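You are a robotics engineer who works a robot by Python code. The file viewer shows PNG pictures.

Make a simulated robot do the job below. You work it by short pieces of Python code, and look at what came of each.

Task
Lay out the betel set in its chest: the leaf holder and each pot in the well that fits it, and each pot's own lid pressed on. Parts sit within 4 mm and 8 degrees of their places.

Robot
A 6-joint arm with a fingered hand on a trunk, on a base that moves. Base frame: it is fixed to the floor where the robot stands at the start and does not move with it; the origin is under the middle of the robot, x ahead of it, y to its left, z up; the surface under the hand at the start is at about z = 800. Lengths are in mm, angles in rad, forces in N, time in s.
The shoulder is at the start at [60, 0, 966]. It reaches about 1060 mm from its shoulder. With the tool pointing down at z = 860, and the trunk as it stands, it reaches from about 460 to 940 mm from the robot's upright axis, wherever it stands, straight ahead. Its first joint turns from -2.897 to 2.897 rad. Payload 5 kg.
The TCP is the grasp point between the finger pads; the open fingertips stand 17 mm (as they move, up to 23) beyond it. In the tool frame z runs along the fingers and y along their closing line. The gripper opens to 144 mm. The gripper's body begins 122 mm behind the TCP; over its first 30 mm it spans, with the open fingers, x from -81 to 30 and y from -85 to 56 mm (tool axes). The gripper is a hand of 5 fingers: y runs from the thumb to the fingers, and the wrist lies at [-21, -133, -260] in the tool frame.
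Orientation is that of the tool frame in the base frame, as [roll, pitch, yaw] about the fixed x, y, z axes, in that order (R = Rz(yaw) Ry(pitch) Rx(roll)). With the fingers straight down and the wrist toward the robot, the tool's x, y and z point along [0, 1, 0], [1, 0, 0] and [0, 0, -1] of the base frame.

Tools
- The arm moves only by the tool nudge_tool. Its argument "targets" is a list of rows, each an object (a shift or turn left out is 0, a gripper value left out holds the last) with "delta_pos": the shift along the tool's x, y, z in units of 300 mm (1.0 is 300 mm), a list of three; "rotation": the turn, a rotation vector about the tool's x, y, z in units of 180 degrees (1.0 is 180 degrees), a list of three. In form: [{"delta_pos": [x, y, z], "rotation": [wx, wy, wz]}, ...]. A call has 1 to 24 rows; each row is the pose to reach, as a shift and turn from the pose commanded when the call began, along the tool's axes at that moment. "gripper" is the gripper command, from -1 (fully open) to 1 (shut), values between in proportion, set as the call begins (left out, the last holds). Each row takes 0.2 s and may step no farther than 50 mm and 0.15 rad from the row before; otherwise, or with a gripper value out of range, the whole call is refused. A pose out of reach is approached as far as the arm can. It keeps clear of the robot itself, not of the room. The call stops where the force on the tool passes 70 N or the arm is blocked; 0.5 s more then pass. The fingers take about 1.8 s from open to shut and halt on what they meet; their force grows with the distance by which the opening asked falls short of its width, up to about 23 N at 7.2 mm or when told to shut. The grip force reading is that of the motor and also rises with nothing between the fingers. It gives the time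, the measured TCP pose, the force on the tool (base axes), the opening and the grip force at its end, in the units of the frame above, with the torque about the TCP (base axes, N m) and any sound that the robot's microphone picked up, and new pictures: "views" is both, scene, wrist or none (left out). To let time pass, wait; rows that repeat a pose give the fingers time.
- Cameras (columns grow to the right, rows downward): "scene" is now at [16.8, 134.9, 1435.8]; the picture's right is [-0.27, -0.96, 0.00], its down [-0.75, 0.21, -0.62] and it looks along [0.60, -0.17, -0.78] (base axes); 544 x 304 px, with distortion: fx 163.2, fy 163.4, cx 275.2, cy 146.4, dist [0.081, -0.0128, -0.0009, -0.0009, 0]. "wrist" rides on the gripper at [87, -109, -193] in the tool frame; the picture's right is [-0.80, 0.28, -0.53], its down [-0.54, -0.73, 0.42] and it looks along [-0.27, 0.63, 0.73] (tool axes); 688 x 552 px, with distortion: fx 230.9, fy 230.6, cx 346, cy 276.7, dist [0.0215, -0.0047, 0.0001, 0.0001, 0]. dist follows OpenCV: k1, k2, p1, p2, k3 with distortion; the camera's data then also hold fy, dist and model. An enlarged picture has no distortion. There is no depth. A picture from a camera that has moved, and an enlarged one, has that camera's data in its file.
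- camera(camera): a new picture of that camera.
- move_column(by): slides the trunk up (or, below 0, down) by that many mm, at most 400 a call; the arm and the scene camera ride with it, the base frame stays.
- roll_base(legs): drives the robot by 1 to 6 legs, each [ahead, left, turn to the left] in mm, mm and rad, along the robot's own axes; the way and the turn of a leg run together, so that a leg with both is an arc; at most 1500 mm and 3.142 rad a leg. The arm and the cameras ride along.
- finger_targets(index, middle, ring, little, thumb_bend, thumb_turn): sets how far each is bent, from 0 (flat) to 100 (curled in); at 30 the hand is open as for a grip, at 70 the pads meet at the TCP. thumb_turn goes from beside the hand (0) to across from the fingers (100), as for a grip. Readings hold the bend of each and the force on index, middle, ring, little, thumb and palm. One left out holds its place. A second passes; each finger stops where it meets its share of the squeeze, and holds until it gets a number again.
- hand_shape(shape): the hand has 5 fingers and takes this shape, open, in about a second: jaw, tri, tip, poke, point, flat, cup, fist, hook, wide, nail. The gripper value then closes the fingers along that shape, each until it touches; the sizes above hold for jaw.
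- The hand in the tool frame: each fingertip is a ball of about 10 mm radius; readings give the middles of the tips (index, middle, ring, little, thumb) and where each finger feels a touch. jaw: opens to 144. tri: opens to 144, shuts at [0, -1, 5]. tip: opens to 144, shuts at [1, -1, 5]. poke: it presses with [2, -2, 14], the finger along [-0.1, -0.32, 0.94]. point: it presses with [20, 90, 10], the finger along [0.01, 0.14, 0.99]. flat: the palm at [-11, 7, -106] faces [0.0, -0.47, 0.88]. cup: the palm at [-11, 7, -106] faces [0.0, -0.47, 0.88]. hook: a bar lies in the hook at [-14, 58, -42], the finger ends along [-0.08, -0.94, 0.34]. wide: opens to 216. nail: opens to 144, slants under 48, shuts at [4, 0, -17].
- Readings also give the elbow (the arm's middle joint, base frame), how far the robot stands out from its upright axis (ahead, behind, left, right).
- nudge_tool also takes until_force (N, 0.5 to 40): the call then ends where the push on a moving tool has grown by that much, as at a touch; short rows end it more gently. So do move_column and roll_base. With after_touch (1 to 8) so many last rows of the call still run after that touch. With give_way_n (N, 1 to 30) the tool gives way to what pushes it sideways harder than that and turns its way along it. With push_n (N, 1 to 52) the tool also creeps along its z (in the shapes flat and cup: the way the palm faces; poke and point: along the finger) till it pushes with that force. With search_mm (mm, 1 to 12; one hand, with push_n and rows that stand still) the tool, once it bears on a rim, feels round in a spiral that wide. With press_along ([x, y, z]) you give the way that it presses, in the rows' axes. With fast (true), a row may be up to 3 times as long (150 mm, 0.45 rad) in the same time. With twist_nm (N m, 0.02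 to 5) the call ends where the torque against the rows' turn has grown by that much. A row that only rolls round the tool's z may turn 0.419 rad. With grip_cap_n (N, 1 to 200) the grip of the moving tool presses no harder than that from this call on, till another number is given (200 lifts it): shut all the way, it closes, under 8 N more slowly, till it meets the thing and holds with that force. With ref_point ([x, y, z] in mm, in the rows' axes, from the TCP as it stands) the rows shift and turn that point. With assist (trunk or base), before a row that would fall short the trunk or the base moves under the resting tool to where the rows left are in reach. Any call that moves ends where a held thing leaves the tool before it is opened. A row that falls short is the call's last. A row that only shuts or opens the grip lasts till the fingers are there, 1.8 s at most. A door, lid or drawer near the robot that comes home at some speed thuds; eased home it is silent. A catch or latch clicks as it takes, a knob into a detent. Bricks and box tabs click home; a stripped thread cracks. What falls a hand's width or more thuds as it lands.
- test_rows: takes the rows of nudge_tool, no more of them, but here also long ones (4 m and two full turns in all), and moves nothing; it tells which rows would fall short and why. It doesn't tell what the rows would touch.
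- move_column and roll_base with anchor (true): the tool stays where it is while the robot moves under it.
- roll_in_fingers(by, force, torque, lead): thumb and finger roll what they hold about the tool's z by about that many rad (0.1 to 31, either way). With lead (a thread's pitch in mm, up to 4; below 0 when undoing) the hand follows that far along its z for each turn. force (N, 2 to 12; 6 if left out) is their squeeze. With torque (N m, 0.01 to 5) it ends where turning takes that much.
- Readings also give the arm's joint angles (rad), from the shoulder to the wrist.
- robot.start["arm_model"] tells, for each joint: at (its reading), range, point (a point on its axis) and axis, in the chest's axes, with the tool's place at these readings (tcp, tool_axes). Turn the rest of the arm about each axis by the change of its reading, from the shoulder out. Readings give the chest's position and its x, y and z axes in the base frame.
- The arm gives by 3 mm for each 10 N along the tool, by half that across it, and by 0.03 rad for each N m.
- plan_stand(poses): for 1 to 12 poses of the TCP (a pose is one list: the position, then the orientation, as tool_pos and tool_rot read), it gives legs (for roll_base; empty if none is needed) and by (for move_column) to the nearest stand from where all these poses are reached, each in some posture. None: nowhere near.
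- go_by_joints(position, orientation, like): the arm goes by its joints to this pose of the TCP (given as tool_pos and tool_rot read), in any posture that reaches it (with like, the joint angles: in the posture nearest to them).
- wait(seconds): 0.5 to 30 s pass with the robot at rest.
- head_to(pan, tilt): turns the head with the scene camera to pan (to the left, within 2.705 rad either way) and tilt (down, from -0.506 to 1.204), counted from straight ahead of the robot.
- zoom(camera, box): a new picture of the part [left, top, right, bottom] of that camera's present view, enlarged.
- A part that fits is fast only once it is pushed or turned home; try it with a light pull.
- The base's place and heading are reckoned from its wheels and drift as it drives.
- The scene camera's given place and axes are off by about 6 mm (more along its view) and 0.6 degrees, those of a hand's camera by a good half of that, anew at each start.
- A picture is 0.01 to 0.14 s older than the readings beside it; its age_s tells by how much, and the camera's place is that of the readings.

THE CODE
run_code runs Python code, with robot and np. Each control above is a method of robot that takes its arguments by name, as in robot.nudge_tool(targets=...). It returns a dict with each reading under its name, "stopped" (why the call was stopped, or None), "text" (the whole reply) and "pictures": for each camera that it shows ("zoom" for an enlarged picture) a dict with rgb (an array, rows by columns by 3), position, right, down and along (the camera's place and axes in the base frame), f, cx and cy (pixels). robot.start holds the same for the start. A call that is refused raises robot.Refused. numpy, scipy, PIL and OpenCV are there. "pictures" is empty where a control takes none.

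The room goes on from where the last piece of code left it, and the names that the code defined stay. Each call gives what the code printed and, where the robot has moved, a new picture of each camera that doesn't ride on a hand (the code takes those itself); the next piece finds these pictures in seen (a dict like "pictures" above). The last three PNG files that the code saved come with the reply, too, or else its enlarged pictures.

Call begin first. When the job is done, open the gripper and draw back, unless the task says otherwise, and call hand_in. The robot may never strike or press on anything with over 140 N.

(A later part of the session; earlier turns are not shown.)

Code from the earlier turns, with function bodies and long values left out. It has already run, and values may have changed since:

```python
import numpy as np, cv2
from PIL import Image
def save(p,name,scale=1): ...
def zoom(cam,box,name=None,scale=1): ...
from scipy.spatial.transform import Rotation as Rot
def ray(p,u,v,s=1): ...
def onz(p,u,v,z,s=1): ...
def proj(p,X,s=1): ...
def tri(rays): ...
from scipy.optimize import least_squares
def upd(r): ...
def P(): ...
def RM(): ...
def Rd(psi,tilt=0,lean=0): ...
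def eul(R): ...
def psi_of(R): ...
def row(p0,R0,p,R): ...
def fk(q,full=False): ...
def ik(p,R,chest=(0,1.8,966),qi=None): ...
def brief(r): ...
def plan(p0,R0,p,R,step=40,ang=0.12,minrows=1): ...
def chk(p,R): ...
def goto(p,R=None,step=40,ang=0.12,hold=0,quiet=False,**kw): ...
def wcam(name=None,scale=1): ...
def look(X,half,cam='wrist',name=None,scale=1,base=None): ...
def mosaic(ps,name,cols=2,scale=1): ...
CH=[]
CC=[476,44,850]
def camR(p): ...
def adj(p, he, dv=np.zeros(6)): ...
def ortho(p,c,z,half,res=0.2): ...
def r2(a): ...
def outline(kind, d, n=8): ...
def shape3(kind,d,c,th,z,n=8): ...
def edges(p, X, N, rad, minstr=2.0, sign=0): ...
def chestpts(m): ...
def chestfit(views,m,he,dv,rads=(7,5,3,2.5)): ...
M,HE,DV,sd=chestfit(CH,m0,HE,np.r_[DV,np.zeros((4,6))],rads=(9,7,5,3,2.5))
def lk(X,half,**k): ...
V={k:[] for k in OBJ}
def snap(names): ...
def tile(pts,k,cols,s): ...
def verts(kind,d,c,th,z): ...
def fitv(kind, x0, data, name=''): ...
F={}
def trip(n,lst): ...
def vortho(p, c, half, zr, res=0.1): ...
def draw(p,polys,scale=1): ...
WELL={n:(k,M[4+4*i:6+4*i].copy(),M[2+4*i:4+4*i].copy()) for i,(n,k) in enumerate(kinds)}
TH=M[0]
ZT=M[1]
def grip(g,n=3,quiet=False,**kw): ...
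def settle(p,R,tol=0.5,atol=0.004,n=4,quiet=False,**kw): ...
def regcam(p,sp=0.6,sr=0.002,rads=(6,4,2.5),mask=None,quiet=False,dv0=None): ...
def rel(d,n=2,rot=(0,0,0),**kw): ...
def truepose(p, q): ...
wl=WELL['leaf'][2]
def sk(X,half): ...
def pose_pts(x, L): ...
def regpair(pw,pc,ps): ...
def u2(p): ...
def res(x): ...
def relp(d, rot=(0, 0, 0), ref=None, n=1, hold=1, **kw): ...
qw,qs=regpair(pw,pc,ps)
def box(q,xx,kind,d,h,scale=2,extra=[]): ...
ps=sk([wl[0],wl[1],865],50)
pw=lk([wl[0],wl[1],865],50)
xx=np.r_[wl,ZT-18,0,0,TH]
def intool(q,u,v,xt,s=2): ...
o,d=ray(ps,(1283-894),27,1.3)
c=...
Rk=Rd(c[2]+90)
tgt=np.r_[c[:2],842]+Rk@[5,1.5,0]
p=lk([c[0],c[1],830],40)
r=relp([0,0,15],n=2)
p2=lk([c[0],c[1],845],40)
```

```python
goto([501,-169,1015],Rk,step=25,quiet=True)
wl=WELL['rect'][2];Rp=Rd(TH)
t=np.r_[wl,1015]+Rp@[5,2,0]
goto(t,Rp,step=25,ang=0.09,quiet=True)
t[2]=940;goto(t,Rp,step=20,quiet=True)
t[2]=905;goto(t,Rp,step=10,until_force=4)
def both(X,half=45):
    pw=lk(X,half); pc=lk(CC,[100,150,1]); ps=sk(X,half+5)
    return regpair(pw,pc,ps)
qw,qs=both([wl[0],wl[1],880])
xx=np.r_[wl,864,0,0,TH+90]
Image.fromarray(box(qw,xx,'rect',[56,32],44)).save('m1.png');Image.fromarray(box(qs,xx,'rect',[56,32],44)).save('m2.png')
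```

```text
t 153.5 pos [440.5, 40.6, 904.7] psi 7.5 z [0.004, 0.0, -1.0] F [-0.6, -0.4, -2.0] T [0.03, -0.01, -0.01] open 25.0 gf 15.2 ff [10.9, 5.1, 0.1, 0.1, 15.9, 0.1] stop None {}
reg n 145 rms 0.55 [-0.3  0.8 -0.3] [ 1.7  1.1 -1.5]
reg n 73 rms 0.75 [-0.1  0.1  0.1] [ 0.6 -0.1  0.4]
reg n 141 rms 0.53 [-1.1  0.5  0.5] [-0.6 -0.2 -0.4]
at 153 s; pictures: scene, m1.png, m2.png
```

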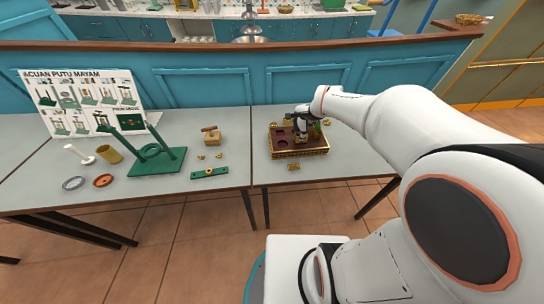

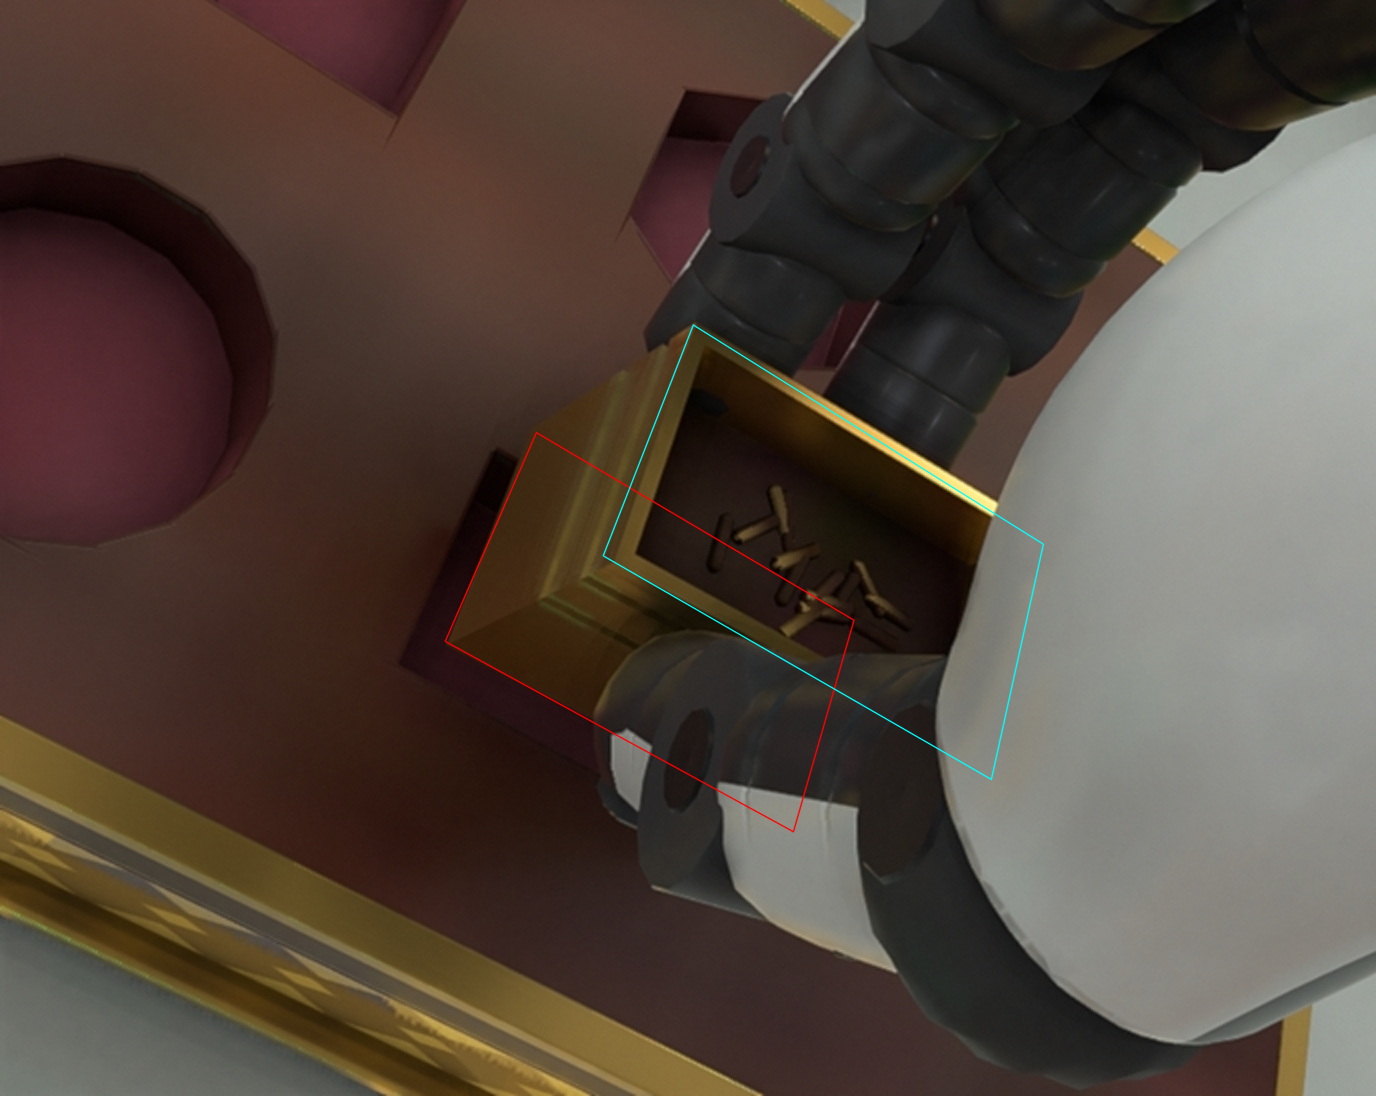

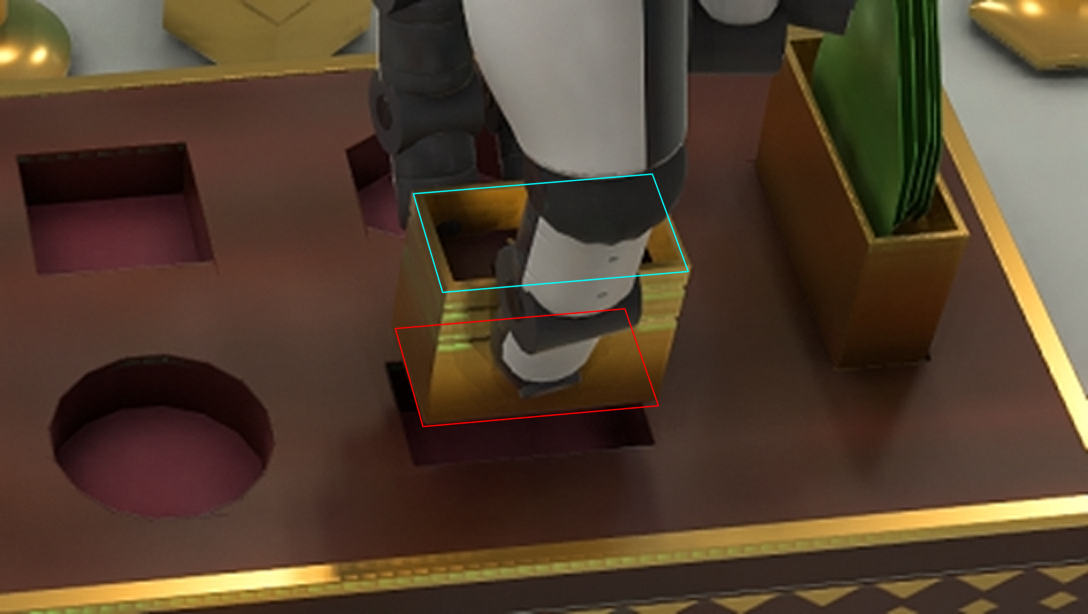

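```python
def fitpose(kind,d,x0,data,sig=(3,3,3,.05,.05,5),wall=2.5,quiet=False):
    # data: (view, [(level z, inset, 'v' or 'e', uv at 2x)])
    x0=np.array(x0,float);d=np.array(d,float)
    def res(x):
        r=[]
        for q,l in data:
            for z,ins,ty,uv in l:
                U=proj(q,pose_pts(x,verts(kind,d-2*ins,[0,0],0,z)));w=u2(uv)
                if ty=='v' and kind!='round': e=U-w;r+=list(e[np.argmin((e**2).sum(1))]/0.7)
                else:
                    A=U;B=np.roll(U,-1,0);t=np.clip(((w-A)*(B-A)).sum(1)/((B-A)**2).sum(1),0,1)
                    j=np.argmin(((A+t[:,None]*(B-A)-w)**2).sum(1));e=(B[j]-A[j])/np.linalg.norm(B[j]-A[j])
                    r.append((e[0]*(w-A[j])[1]-e[1]*(w-A[j])[0])/0.7)
        return np.r_[r,(x-x0)/np.array(sig)]
    s=least_squares(res,x0,x_scale=[1,1,1,.02,.02,1]);x=s.x
    sd=np.sqrt(np.diag(np.linalg.inv(s.jac.T@s.jac)))
    if not quiet: print('pose',x[:3],'tilt',np.degrees(x[3:5]),'yaw %.1f'%x[5],'sd',np.round(sd[:3],2).tolist(),np.degrees(sd[3:5]),round(sd[5],2),'res',s.fun[:-6])
    return x
x=fitpose('rect',[56,32],xx,[(qw,[(44,2.5,'v',(705,346)),(44,2.5,'v',(636,556)),(44,0,'v',(696,325)),(44,0,'v',(613,566)),(0,0,'v',(447,641)),(0,0,'v',(537,432)),(44,0,'e',(997,503)),(44,2.5,'e',(815,657))]),
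 (qs,[(44,0,'v',(413,193)),(44,0,'v',(445,291)),(44,0,'v',(690,267)),(0,0,'v',(425,424)),(0,0,'v',(657,400))])])
def align(x,xy,z,yaw,n=2,**kw):
    d=np.r_[np.array(xy)-x[:2],z-x[2]];rot=[-np.degrees(x[3]),-np.degrees(x[4]),0 if yaw is None else yaw-x[5]];print('d',d,'rot',np.array(rot))
    r=relp(d,rot,ref=x[:3],n=n,**kw);brief(r);return r
align(x,wl,ZT+3,TH+90)
qw,qs=both([wl[0],wl[1],872])
xx=np.r_[wl,ZT+3,0,0,TH+90]
Image.fromarray(box(qw,xx,'rect',[56,32],44)).save('m1.png');Image.fromarray(box(qs,xx,'rect',[56,32],44)).save('m2.png')
```

```text
pose [439.9  35.4 865.6] tilt [ 0.7 -0.7] yaw 99.2 sd [0.29, 0.15, 0.41] [0.2 0.2] 0.19 res [ 0.9  4.9 -0.2 -1.1 -0.5  0.4 -2.3 -1.   0.9  1.6 -1.2 -2.5  1.7  2.8  0.1 -1.7  1.2 -0.3  0.2 -0.6 -0.6 -0.5  0.5 -0.8]
d [ -0.1  -0.5 -11.3] rot [-0.7  0.7 -1.7]
t 154.2 pos [441.7, 41.8, 892.3] psi 5.5 z [-0.005, -0.01, -1.0] F [-0.2, -0.2, -1.8] T [-0.02, 0.02, 0.0] open 25.0 gf 15.5 ff [10.9, 4.9, 0.0, 0.0, 15.9, 0.1] stop None {}
reg n 138 rms 0.52 [ 0.7 -0.4 -0.4] [-0.5 -2.6 -1.2]
reg n 73 rms 0.77 [-0.   0.1  0. ] [0.3 0.  0.5]
reg n 140 rms 0.53 [-0.   0.2 -0.1] [ 0.1 -0.2 -0.4]
at 154 s; pictures: scene, m1.png, m2.png
```

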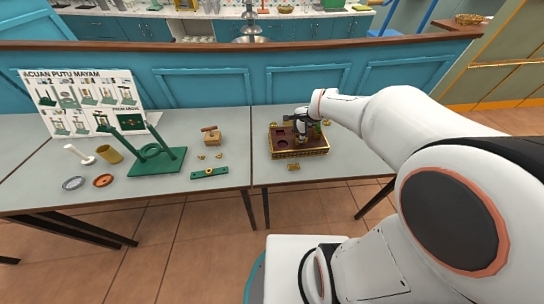

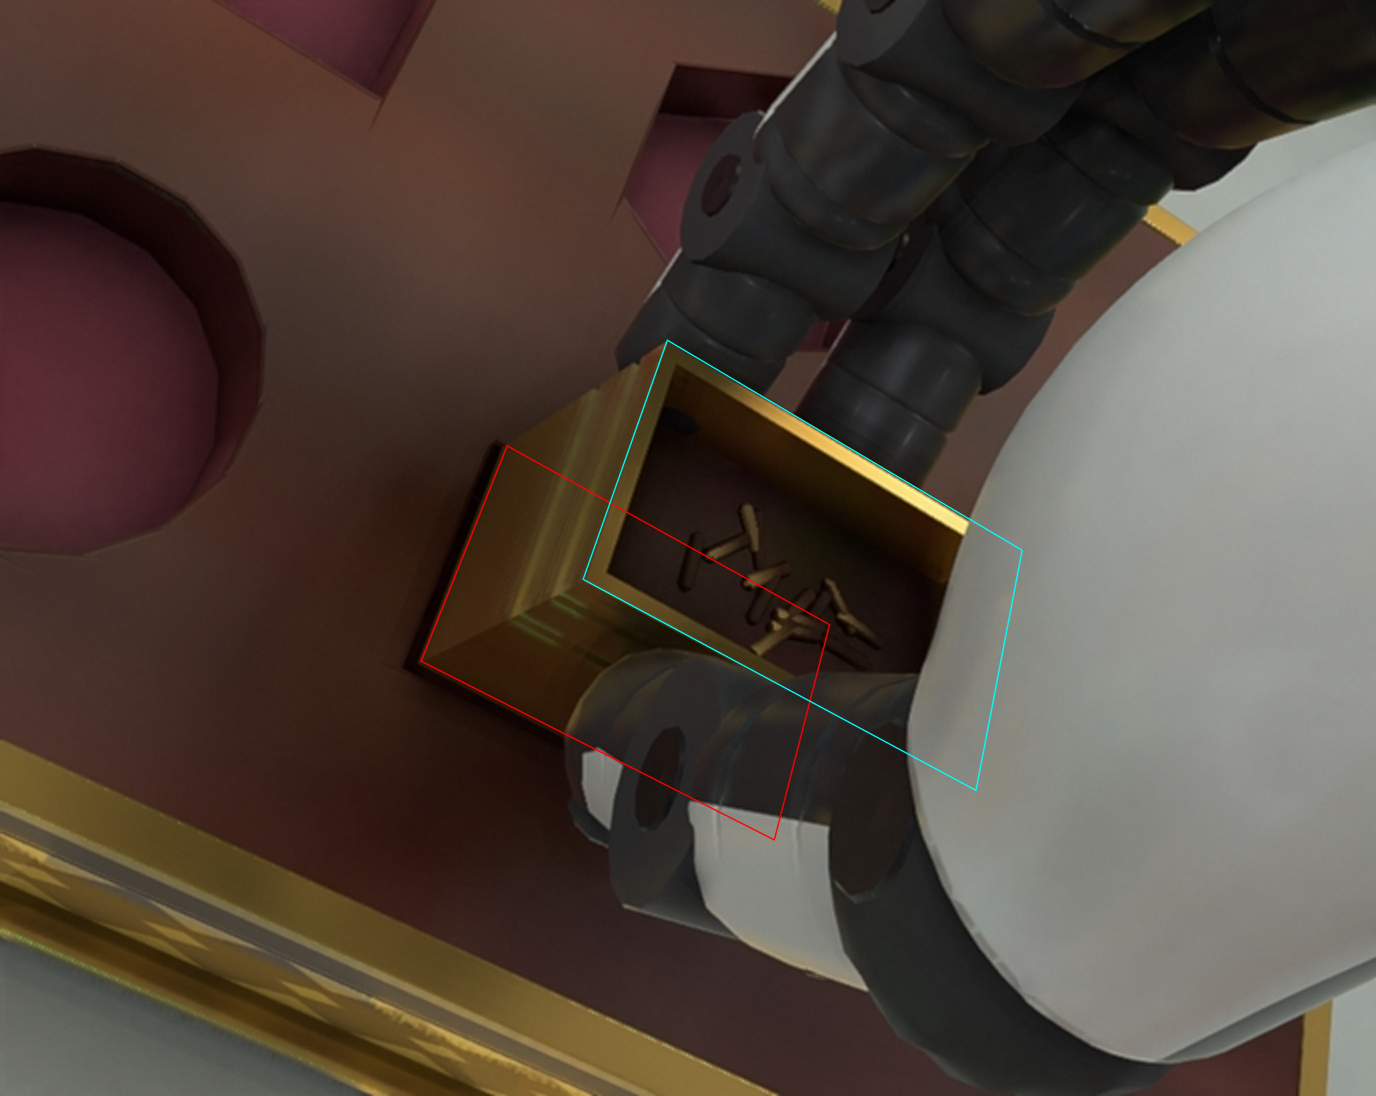

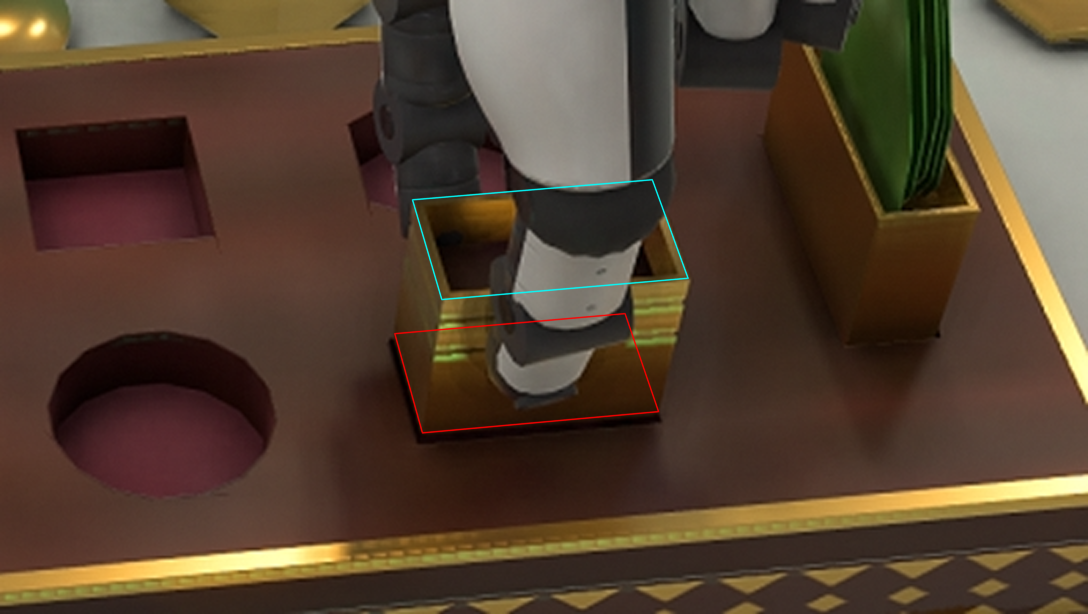

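```python
z0=P()[2]
r=relp([0,0,-24],n=12,hold=0,until_force=4);brief(r);print('sank',z0-P()[2])
qw,qs=both([wl[0],wl[1],862])
xx=np.r_[wl,ZT-18,0,0,TH+90]
mosaic([box(q,xx,'rect',[56,32],44,1) for q in (qw,qs)],'m1.png',2,1.3)
```

```text
t 157.2 pos [441.1, 41.2, 875.0] psi 5.6 z [-0.004, -0.01, -1.0] F [0.2, 0.1, -2.0] T [0.01, -0.02, 0.01] open 24.8 gf 14.6 ff [10.8, 5.6, 0.0, 0.0, 16.2, 0.1] stop stopped in row 12: the force on the tool changed by as much as was asked; the commanded pose now lies on the row's line, as far along as the tool got {}
sank 17.299999999999955
reg n 133 rms 0.55 [ 0.6  1.  -2.1] [ 1.6 -0.7 -2.5]
reg n 62 rms 0.70 [ 0.1  0.2 -0.1] [ 0.3 -0.   0.5]
reg n 133 rms 0.56 [-0.6  0.3 -0.1] [ 0.5 -0.6 -0.9]
at 157 s; pictures: scene, m1.png
```

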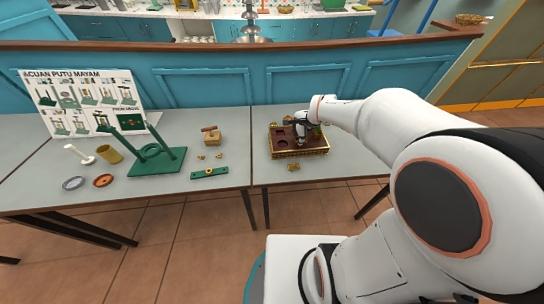

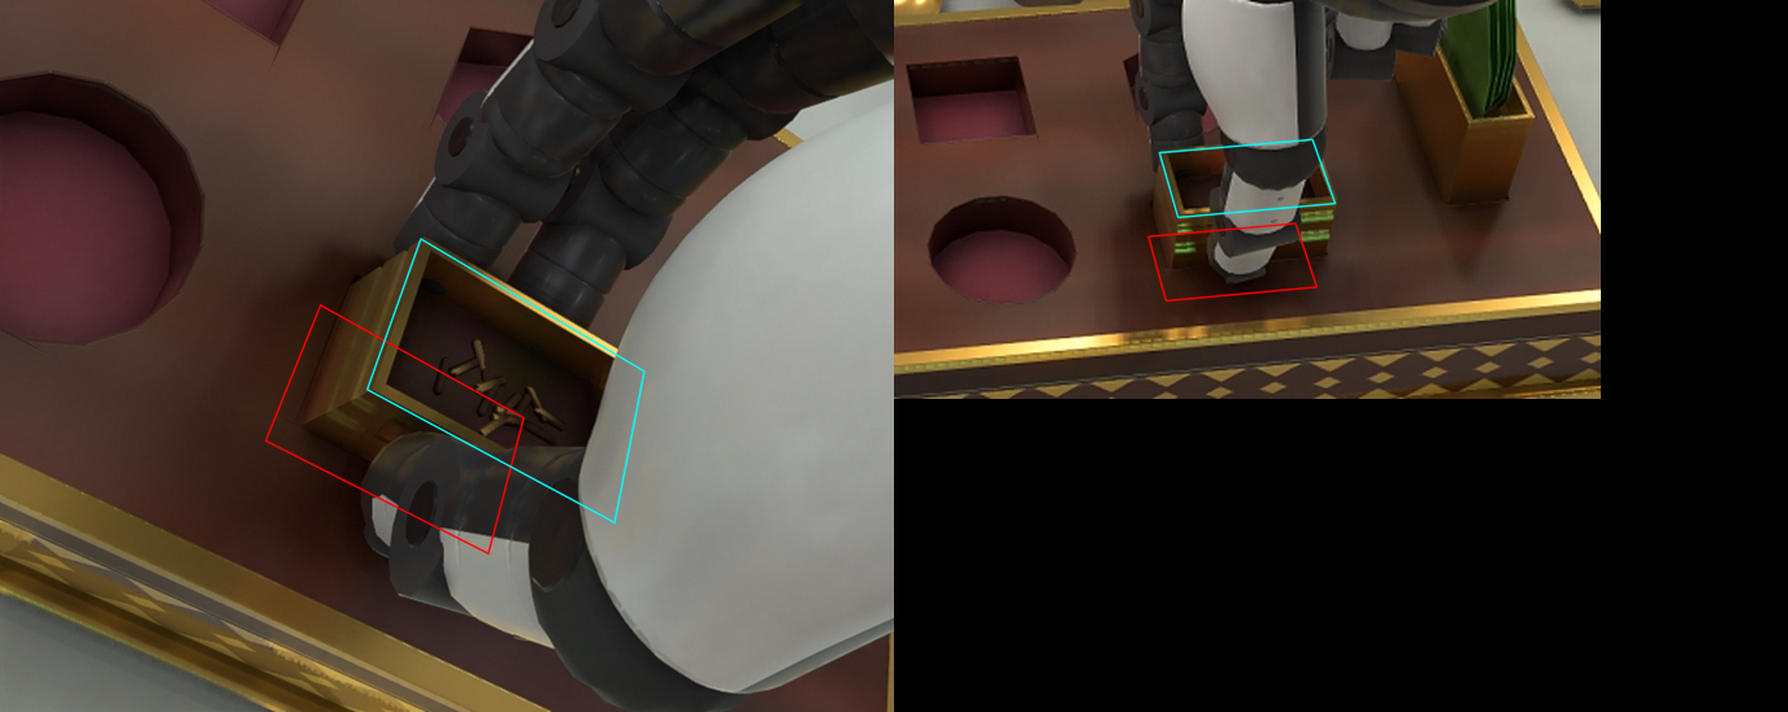

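```python
r=relp([0,0,-1.8],n=1,hold=2);brief(r)
grip(0.25,4)
r=relp([0,0,70],n=4);brief(r)
qw,qs=both([wl[0],wl[1],862])
mosaic([box(q,xx,'rect',[56,32],44,1) for q in (qw,qs)],'m1.png',2,1.3)
c=F['hex'];print(c)
for a in (c[2]+30,c[2]-30,c[2]-90):
    for p,aa in (([c[0],c[1],842],a),([c[0],c[1],920],a),([517,45,875],a-c[2]+TH),([517,45,875],a-c[2]+TH+60)):
        q,e=ik(np.array(p),Rd(aa),np.array([-130,0.3,966]));print(np.round(p),round(aa),np.round(q,2).tolist(),round(e,1))
```

```text
t 158.0 pos [441.5, 41.4, 874.6] psi 5.6 z [-0.01, -0.011, -1.0] F [-1.0, -0.6, 3.1] T [0.01, 0.01, 0.01] open 24.9 gf 14.5 ff [10.5, 5.0, 0.0, 0.1, 16.3, 0.0] stop None {}
g 0.25 open 53.1 gf 0.1 ff [0.0, 0.1, 0.0, 0.1, 0.1, 0.0] tips [[13.0, 37.2, 6.2], [-12.6, 36.8, 6.2], [-34.9, -10.3, -78.6], [-52.5, -11.9, -88.6], [-0.2, -38.5, 4.8]] F [0.5, 0.4, 0.7] None
t 162.2 pos [440.3, 40.6, 942.3] psi 5.6 z [-0.012, -0.011, -1.0] F [0.0, -0.3, 0.0] T [0.02, -0.04, 0.01] open 53.1 gf 0.1 ff [0.0, 0.0, 0.0, 0.0, 0.0, 0.0] stop None {}
reg n 155 rms 0.50 [-0.4  0.3 -0.6] [ 0.9  0.2 -2. ]
reg n 77 rms 0.86 [ 0. -0.  0.] [0.3 0.  0.4]
reg n 160 rms 0.59 [-1.3  0.2 -0.3] [ 0.4 -1.1 -0.6]
[ 773.9 -122.1   20.2   47.2   -0.   845.4  801.7]
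[ 774. -122.  842.] 50 [0.3, 1.29, 0.0, 0.21, 0.15, 1.55, -1.68] 38.8
[ 774. -122.  920.] 50 [0.3, 1.2, 0.0, 0.21, 0.11, 1.62, -1.65] 50.6
[517  45 875] 37 [0.11, 0.23, 0.0, 1.85, 0.5, 0.8, -1.44] 0.0
[517  45 875] 97 [0.13, 0.6, 0.0, 1.31, 0.09, 1.74, -2.52] 0.0
[ 774. -122.  842.] -10 [0.17, 0.94, 0.0, 0.82, -0.23, 0.85, -0.22] 0.0
[ 774. -122.  920.] -10 [0.17, 0.94, 0.0, 0.63, -0.29, 1.08, -0.29] 0.0
[517  45 875] -23 [-0.17, 0.14, 0.0, 1.96, -0.81, 0.65, 0.86] 0.0
[517  45 875] 37 [0.11, 0.23, 0.0, 1.85, 0.5, 0.8, -1.44] 0.0
[ 774. -122.  842.] -70 [0.01, 1.29, 0.0, 0.21, -1.11, 1.66, 0.74] 15.8
[ 774. -122.  920.] -70 [0.01, 1.19, 0.0, 0.21, -1.13, 1.73, 0.66] 28.0
[517  45 875] -83 [-0.31, 0.44, 0.0, 1.56, -1.13, 1.59, 1.5] 0.0
[517  45 875] -23 [-0.17, 0.14, 0.0, 1.96, -0.81, 0.65, 0.86] 0.0
at 162 s; pictures: scene, m1.png
```

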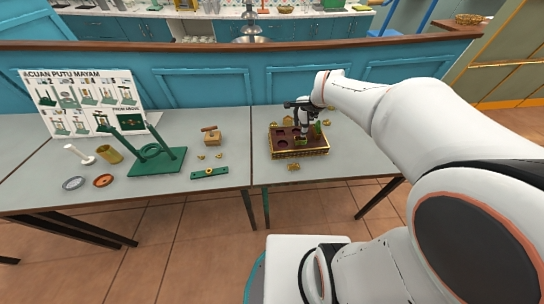

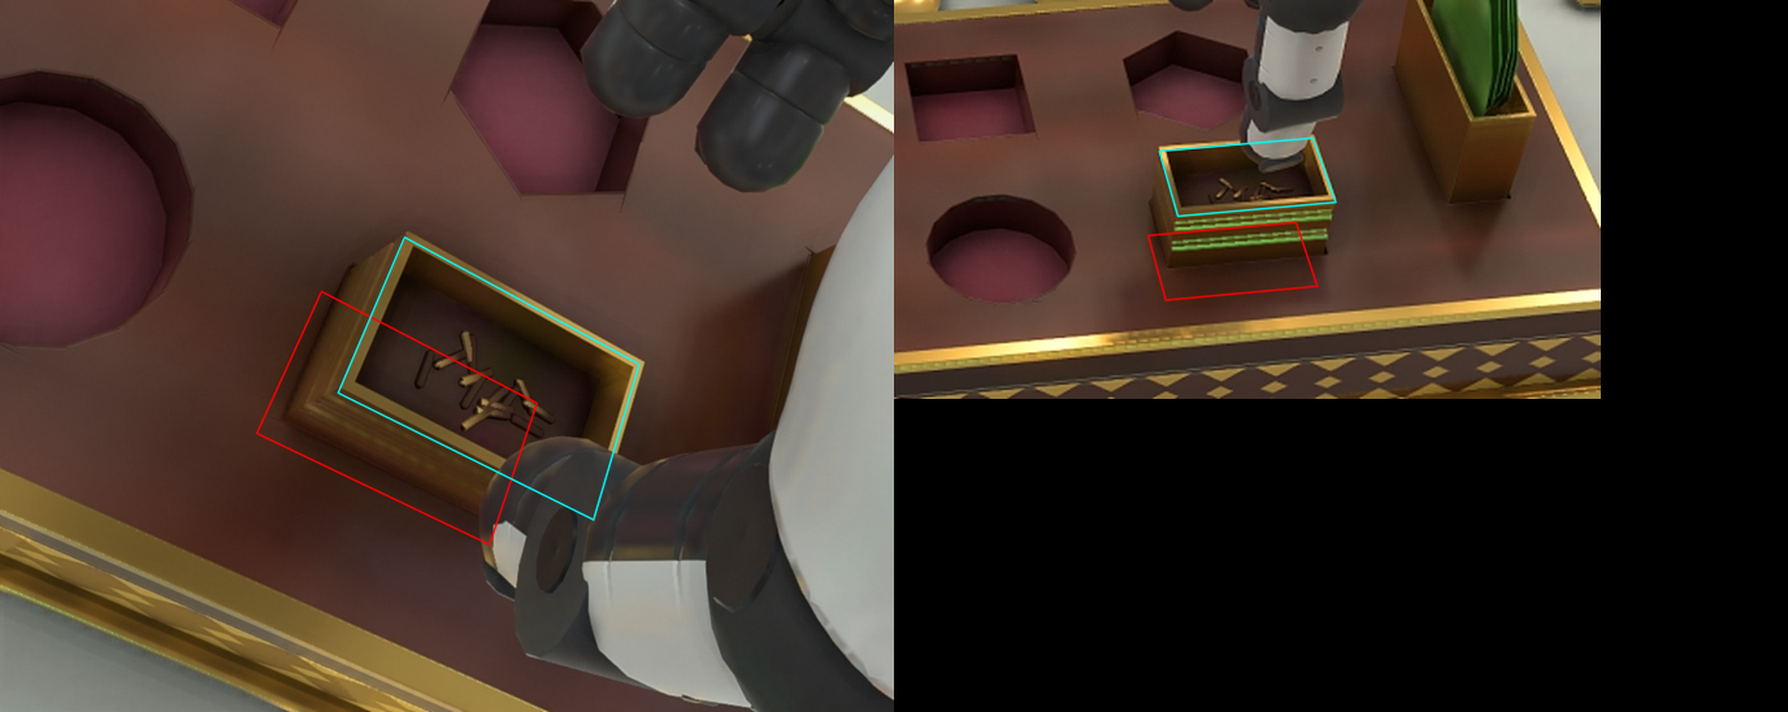

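```python
Rk=Rd(c[2]-30)
goto([445,60,990],None,quiet=True)
goto([640,20,980],Rk,quiet=True,gripper=0.02)
print(chk([c[0],c[1],905],Rk))
goto([c[0],c[1],905],Rk,step=25,hold=1)
p=lk([c[0],c[1],830],40);V['hex'].append(p)
Image.fromarray(box(p,np.r_[c[:2],801.5,0,0,c[2]],'hex',[47],44)).save('m1.png')
wcam('m2.png',1.2)
```

```text
every row is in reach
fingertips at the last pose, as now bent (base frame): [[820.0, -117.0, 901.0], [816.0, -142.0, 901.0], [757.0, -154.0, 986.0], [753.0, -169.0, 995.0], [729.0, -114.0, 901.0]]
t 167.0 pos [774.2, -120.8, 906.6] psi -9.7 z [-0.0, -0.005, -1.0] F [0.4, -0.5, 0.0] T [0.01, 0.02, 0.02] open 67.0 gf 0.1 ff [0.1, 0.0, 0.0, 0.0, 0.0, 0.0] stop None {}
at 167 s; pictures: scene, m1.png, m2.png
```

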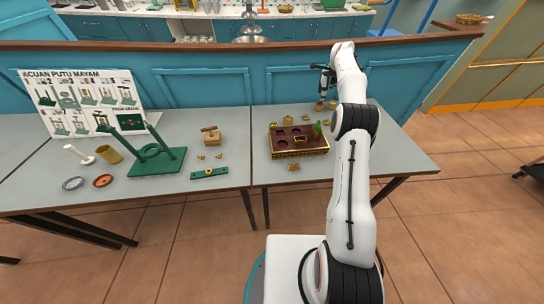

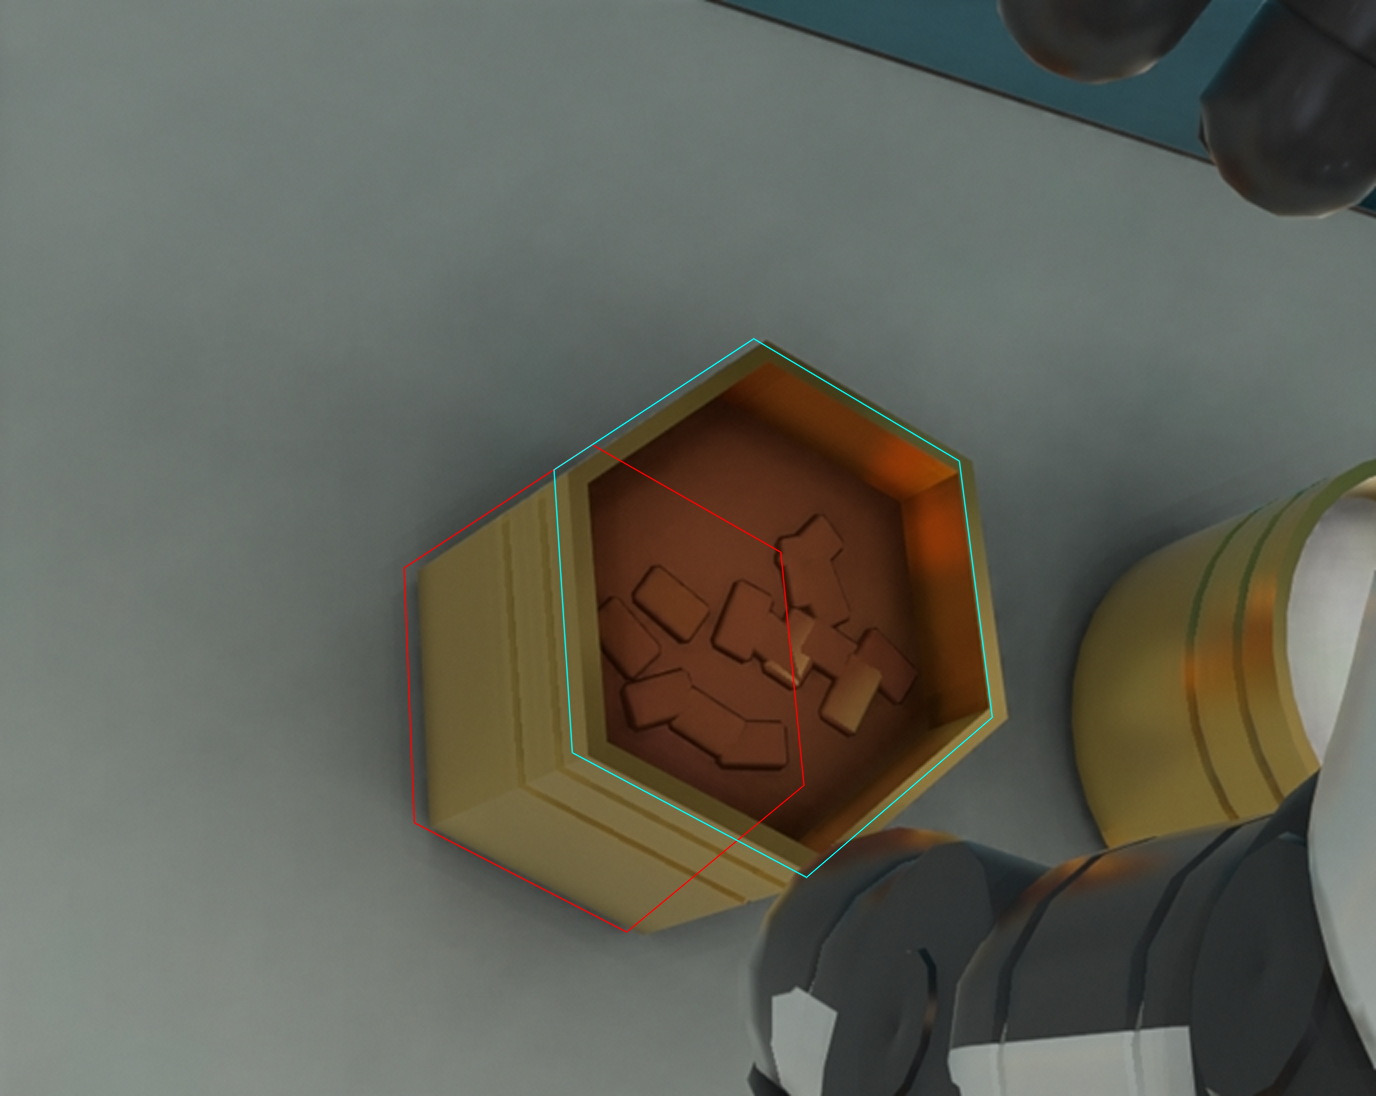

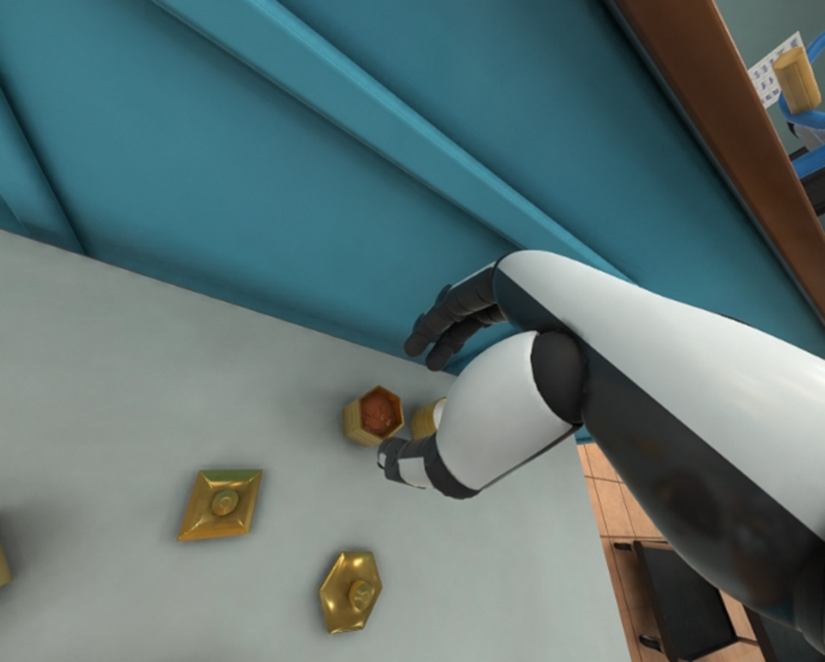

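```python
c=fitv('hex',F['hex'],[(V['hex'][0],tile([(200,67),(276,80),(333,146),(319,200),(238,191),(180,121)],0,4,.65),tile([(125,216),(181,281),(257,287)],0,4,.65)),
 (V['hex'][1],tile([(612,58),(723,58),(786,141),(743,232),(621,242),(560,149)],1,4,.65),tile([(529,206),(591,290),(702,279)],1,4,.65)),
 (V['hex'][2],tile([(1007,110),(1106,69),(1205,106),(1215,190),(1125,238),(1014,199)],2,4,.65),tile([(1019,259),(1119,294),(1203,247)],2,4,.65)),
 (V['hex'][3],u2([(766,339),(973,461),(1008,716),(568,472),(587,752)]),u2([(419,569),(430,824),(645,935)]))],'hex')
Rk=Rd(c[2]-30)
tgt=np.r_[c[:2],842]+Rk@[0,1.0,0]
r=goto(tgt,Rk,step=10,until_force=4)
p0=lk([c[0],c[1],830],40)
mosaic([box(p0,np.r_[c[:2],c[6],0,0,c[2]],'hex',[47],44,1)],'m1.png',1,1.6)
print(r['fingertips'])
```

```text
hex [ 773.9 -122.5   20.2   47.1   -0.   845.7  802. ] rms 1.17 [-0.8  1.1  0.6 -0.1 -0.2  0.2  0.4 -1.2]
t 170.2 pos [774.8, -124.2, 842.2] psi -9.7 z [0.009, 0.006, -1.0] F [0.2, 0.0, -0.8] T [0.0, -0.04, 0.0] open 67.0 gf 0.1 ff [0.0, 0.1, 0.0, 0.0, 0.0, 0.1] stop None {}
[[12.6, 44.8, 6.4], [-13.3, 44.6, 6.4], [-34.9, -10.3, -78.6], [-50.9, -12.0, -88.4], [-0.7, -46.7, 5.1]]
at 170 s; pictures: scene, m1.png
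```

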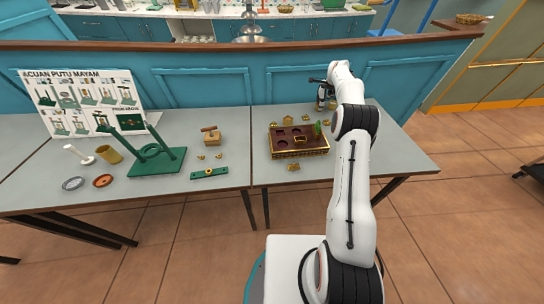

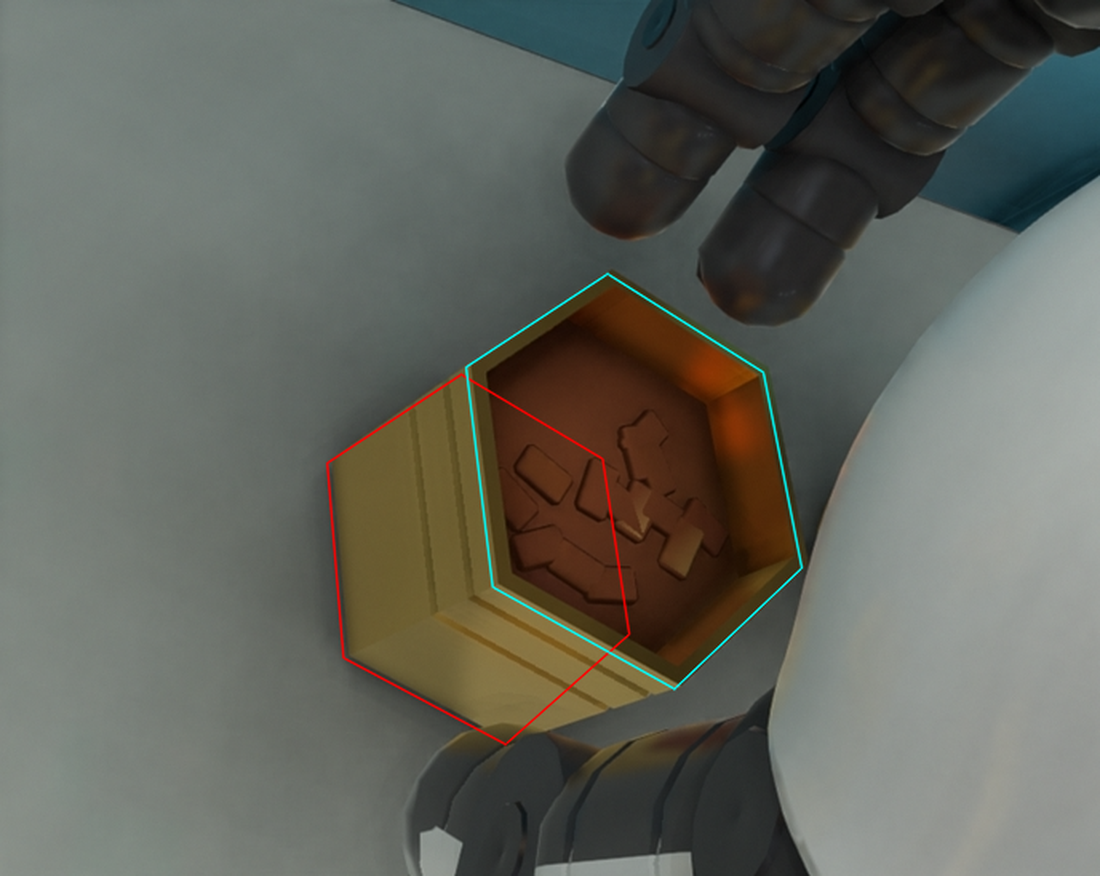

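```python
CT=np.array([87,-109,-193.]);CR=np.array([[-.796,.2815,-.5358],[0,0,0],[-.2707,.6262,.7311]])
CRs=np.mean([p['tR'].T@camR(p) for p in CH],0);U_,_,V_=np.linalg.svd(CRs);CRs=U_@V_
CTs=np.mean([p['tR'].T@(p['position']-p['tp']) for p in CH],0);print(CTs)
def toolfromcam(q):
    # q is HE-adjusted
    Rc=camR(q)@Rot.from_rotvec(HE[3:]).as_matrix().T;pc=q['position']-Rc@HE[:3]
    R=Rc@CRs.T;return pc-R@CT,R
def inhand(q,X): t,R=toolfromcam(q);return R.T@(np.array(X)-t)
e=inhand(p0,np.r_[c[:2],c[5]-9]);print('pot in tool',e)
if abs(e[0])>0.6: relp(RM()@[e[0],0,0])
r=grip(1,6,grip_cap_n=15);print(r['touch'])
p=lk([c[0],c[1],830],40)
r=relp([0,0,15],n=2);brief(r);print(r['touch'])
p2=lk([c[0],c[1],845],40)
mosaic([box(p,np.r_[c[:2],802,0,0,c[2]],'hex',[47],44,1),box(p2,np.r_[c[:2],817,0,0,c[2]],'hex',[47],44,1)],'m1.png',2,1.3)
```

```text
[  87.1 -109.1 -192.5]
pot in tool [ 0.6 -1.8  5.1]
g 1 open 42.4 gf 14.8 ff [7.4, 5.9, 0.0, 0.1, 13.2, 0.1] tips [[13.0, 31.5, 5.7], [-12.3, 31.4, 4.9], [-36.3, -5.8, -93.4], [-53.9, -7.3, -100.9], [-0.2, -32.3, 4.3]] F [0.0, -0.5, 0.4] None
[[13.6, 23.8, 6.0], [-13.3, 22.8, 4.7], None, None, [-0.3, -24.2, 4.3]]
t 174.3 pos [775.0, -123.8, 857.2] psi -9.7 z [0.009, 0.003, -1.0] F [-0.1, -0.5, -1.9] T [0.0, -0.01, -0.02] open 42.4 gf 15.0 ff [7.2, 6.0, 0.1, 0.1, 13.2, 0.0] stop None {}
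[[13.3, 22.7, 5.7], [-13.2, 23.0, 4.9], None, None, [1.1, -24.1, 3.5]]
at 174 s; pictures: scene, m1.png
```

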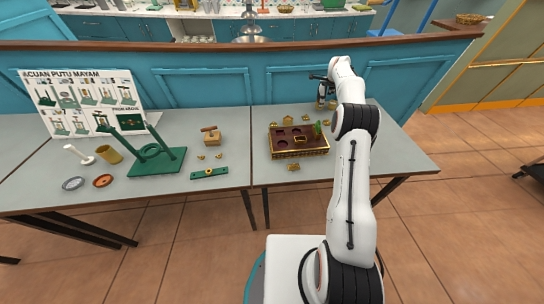

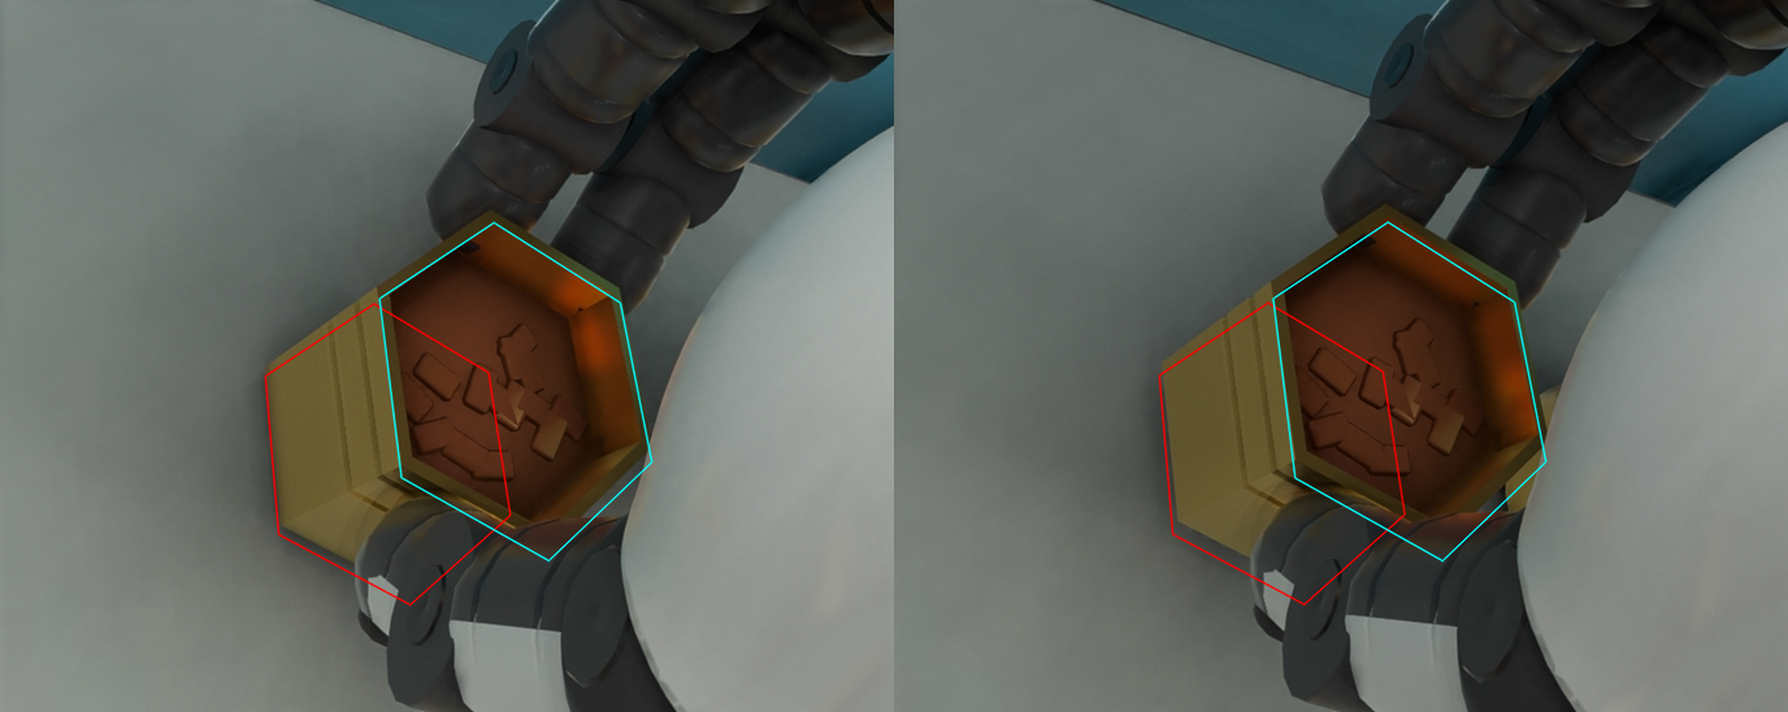

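```python
goto([770,-120,915],Rk,step=20,quiet=True)
goto([650,40,960],Rd(10),step=25,quiet=True)
wl=WELL['hex'][2];Rp=Rd(TH+30)
t=np.r_[wl,960]+Rp@[0,0.5,0]
goto(t,Rp,step=25,ang=0.09,quiet=True)
t[2]=905;goto(t,Rp,step=10,until_force=4)
qw,qs=both([wl[0],wl[1],880])
xx=np.r_[wl,865,0,0,TH]
Image.fromarray(box(qw,xx,'hex',[47],44)).save('m1.png');Image.fromarray(box(qs,xx,'hex',[47],44)).save('m2.png')
```

```text
t 182.1 pos [517.8, 44.4, 904.3] psi 37.7 z [0.0, 0.004, -1.0] F [0.0, 0.4, -2.1] T [-0.02, 0.04, -0.02] open 42.4 gf 14.7 ff [7.3, 5.9, 0.0, 0.0, 13.1, 0.0] stop None {}
reg n 174 rms 0.61 [ 0.2 -0.4 -1.5] [ 1.1  0.8 -0.7]
reg n 47 rms 0.78 [-0.1  0.2 -0. ] [0.6 0.5 0.3]
reg n 87 rms 0.54 [-0.5  0.  -0.2] [ 1.2 -0.5 -1.1]
at 182 s; pictures: scene, m1.png, m2.png
```

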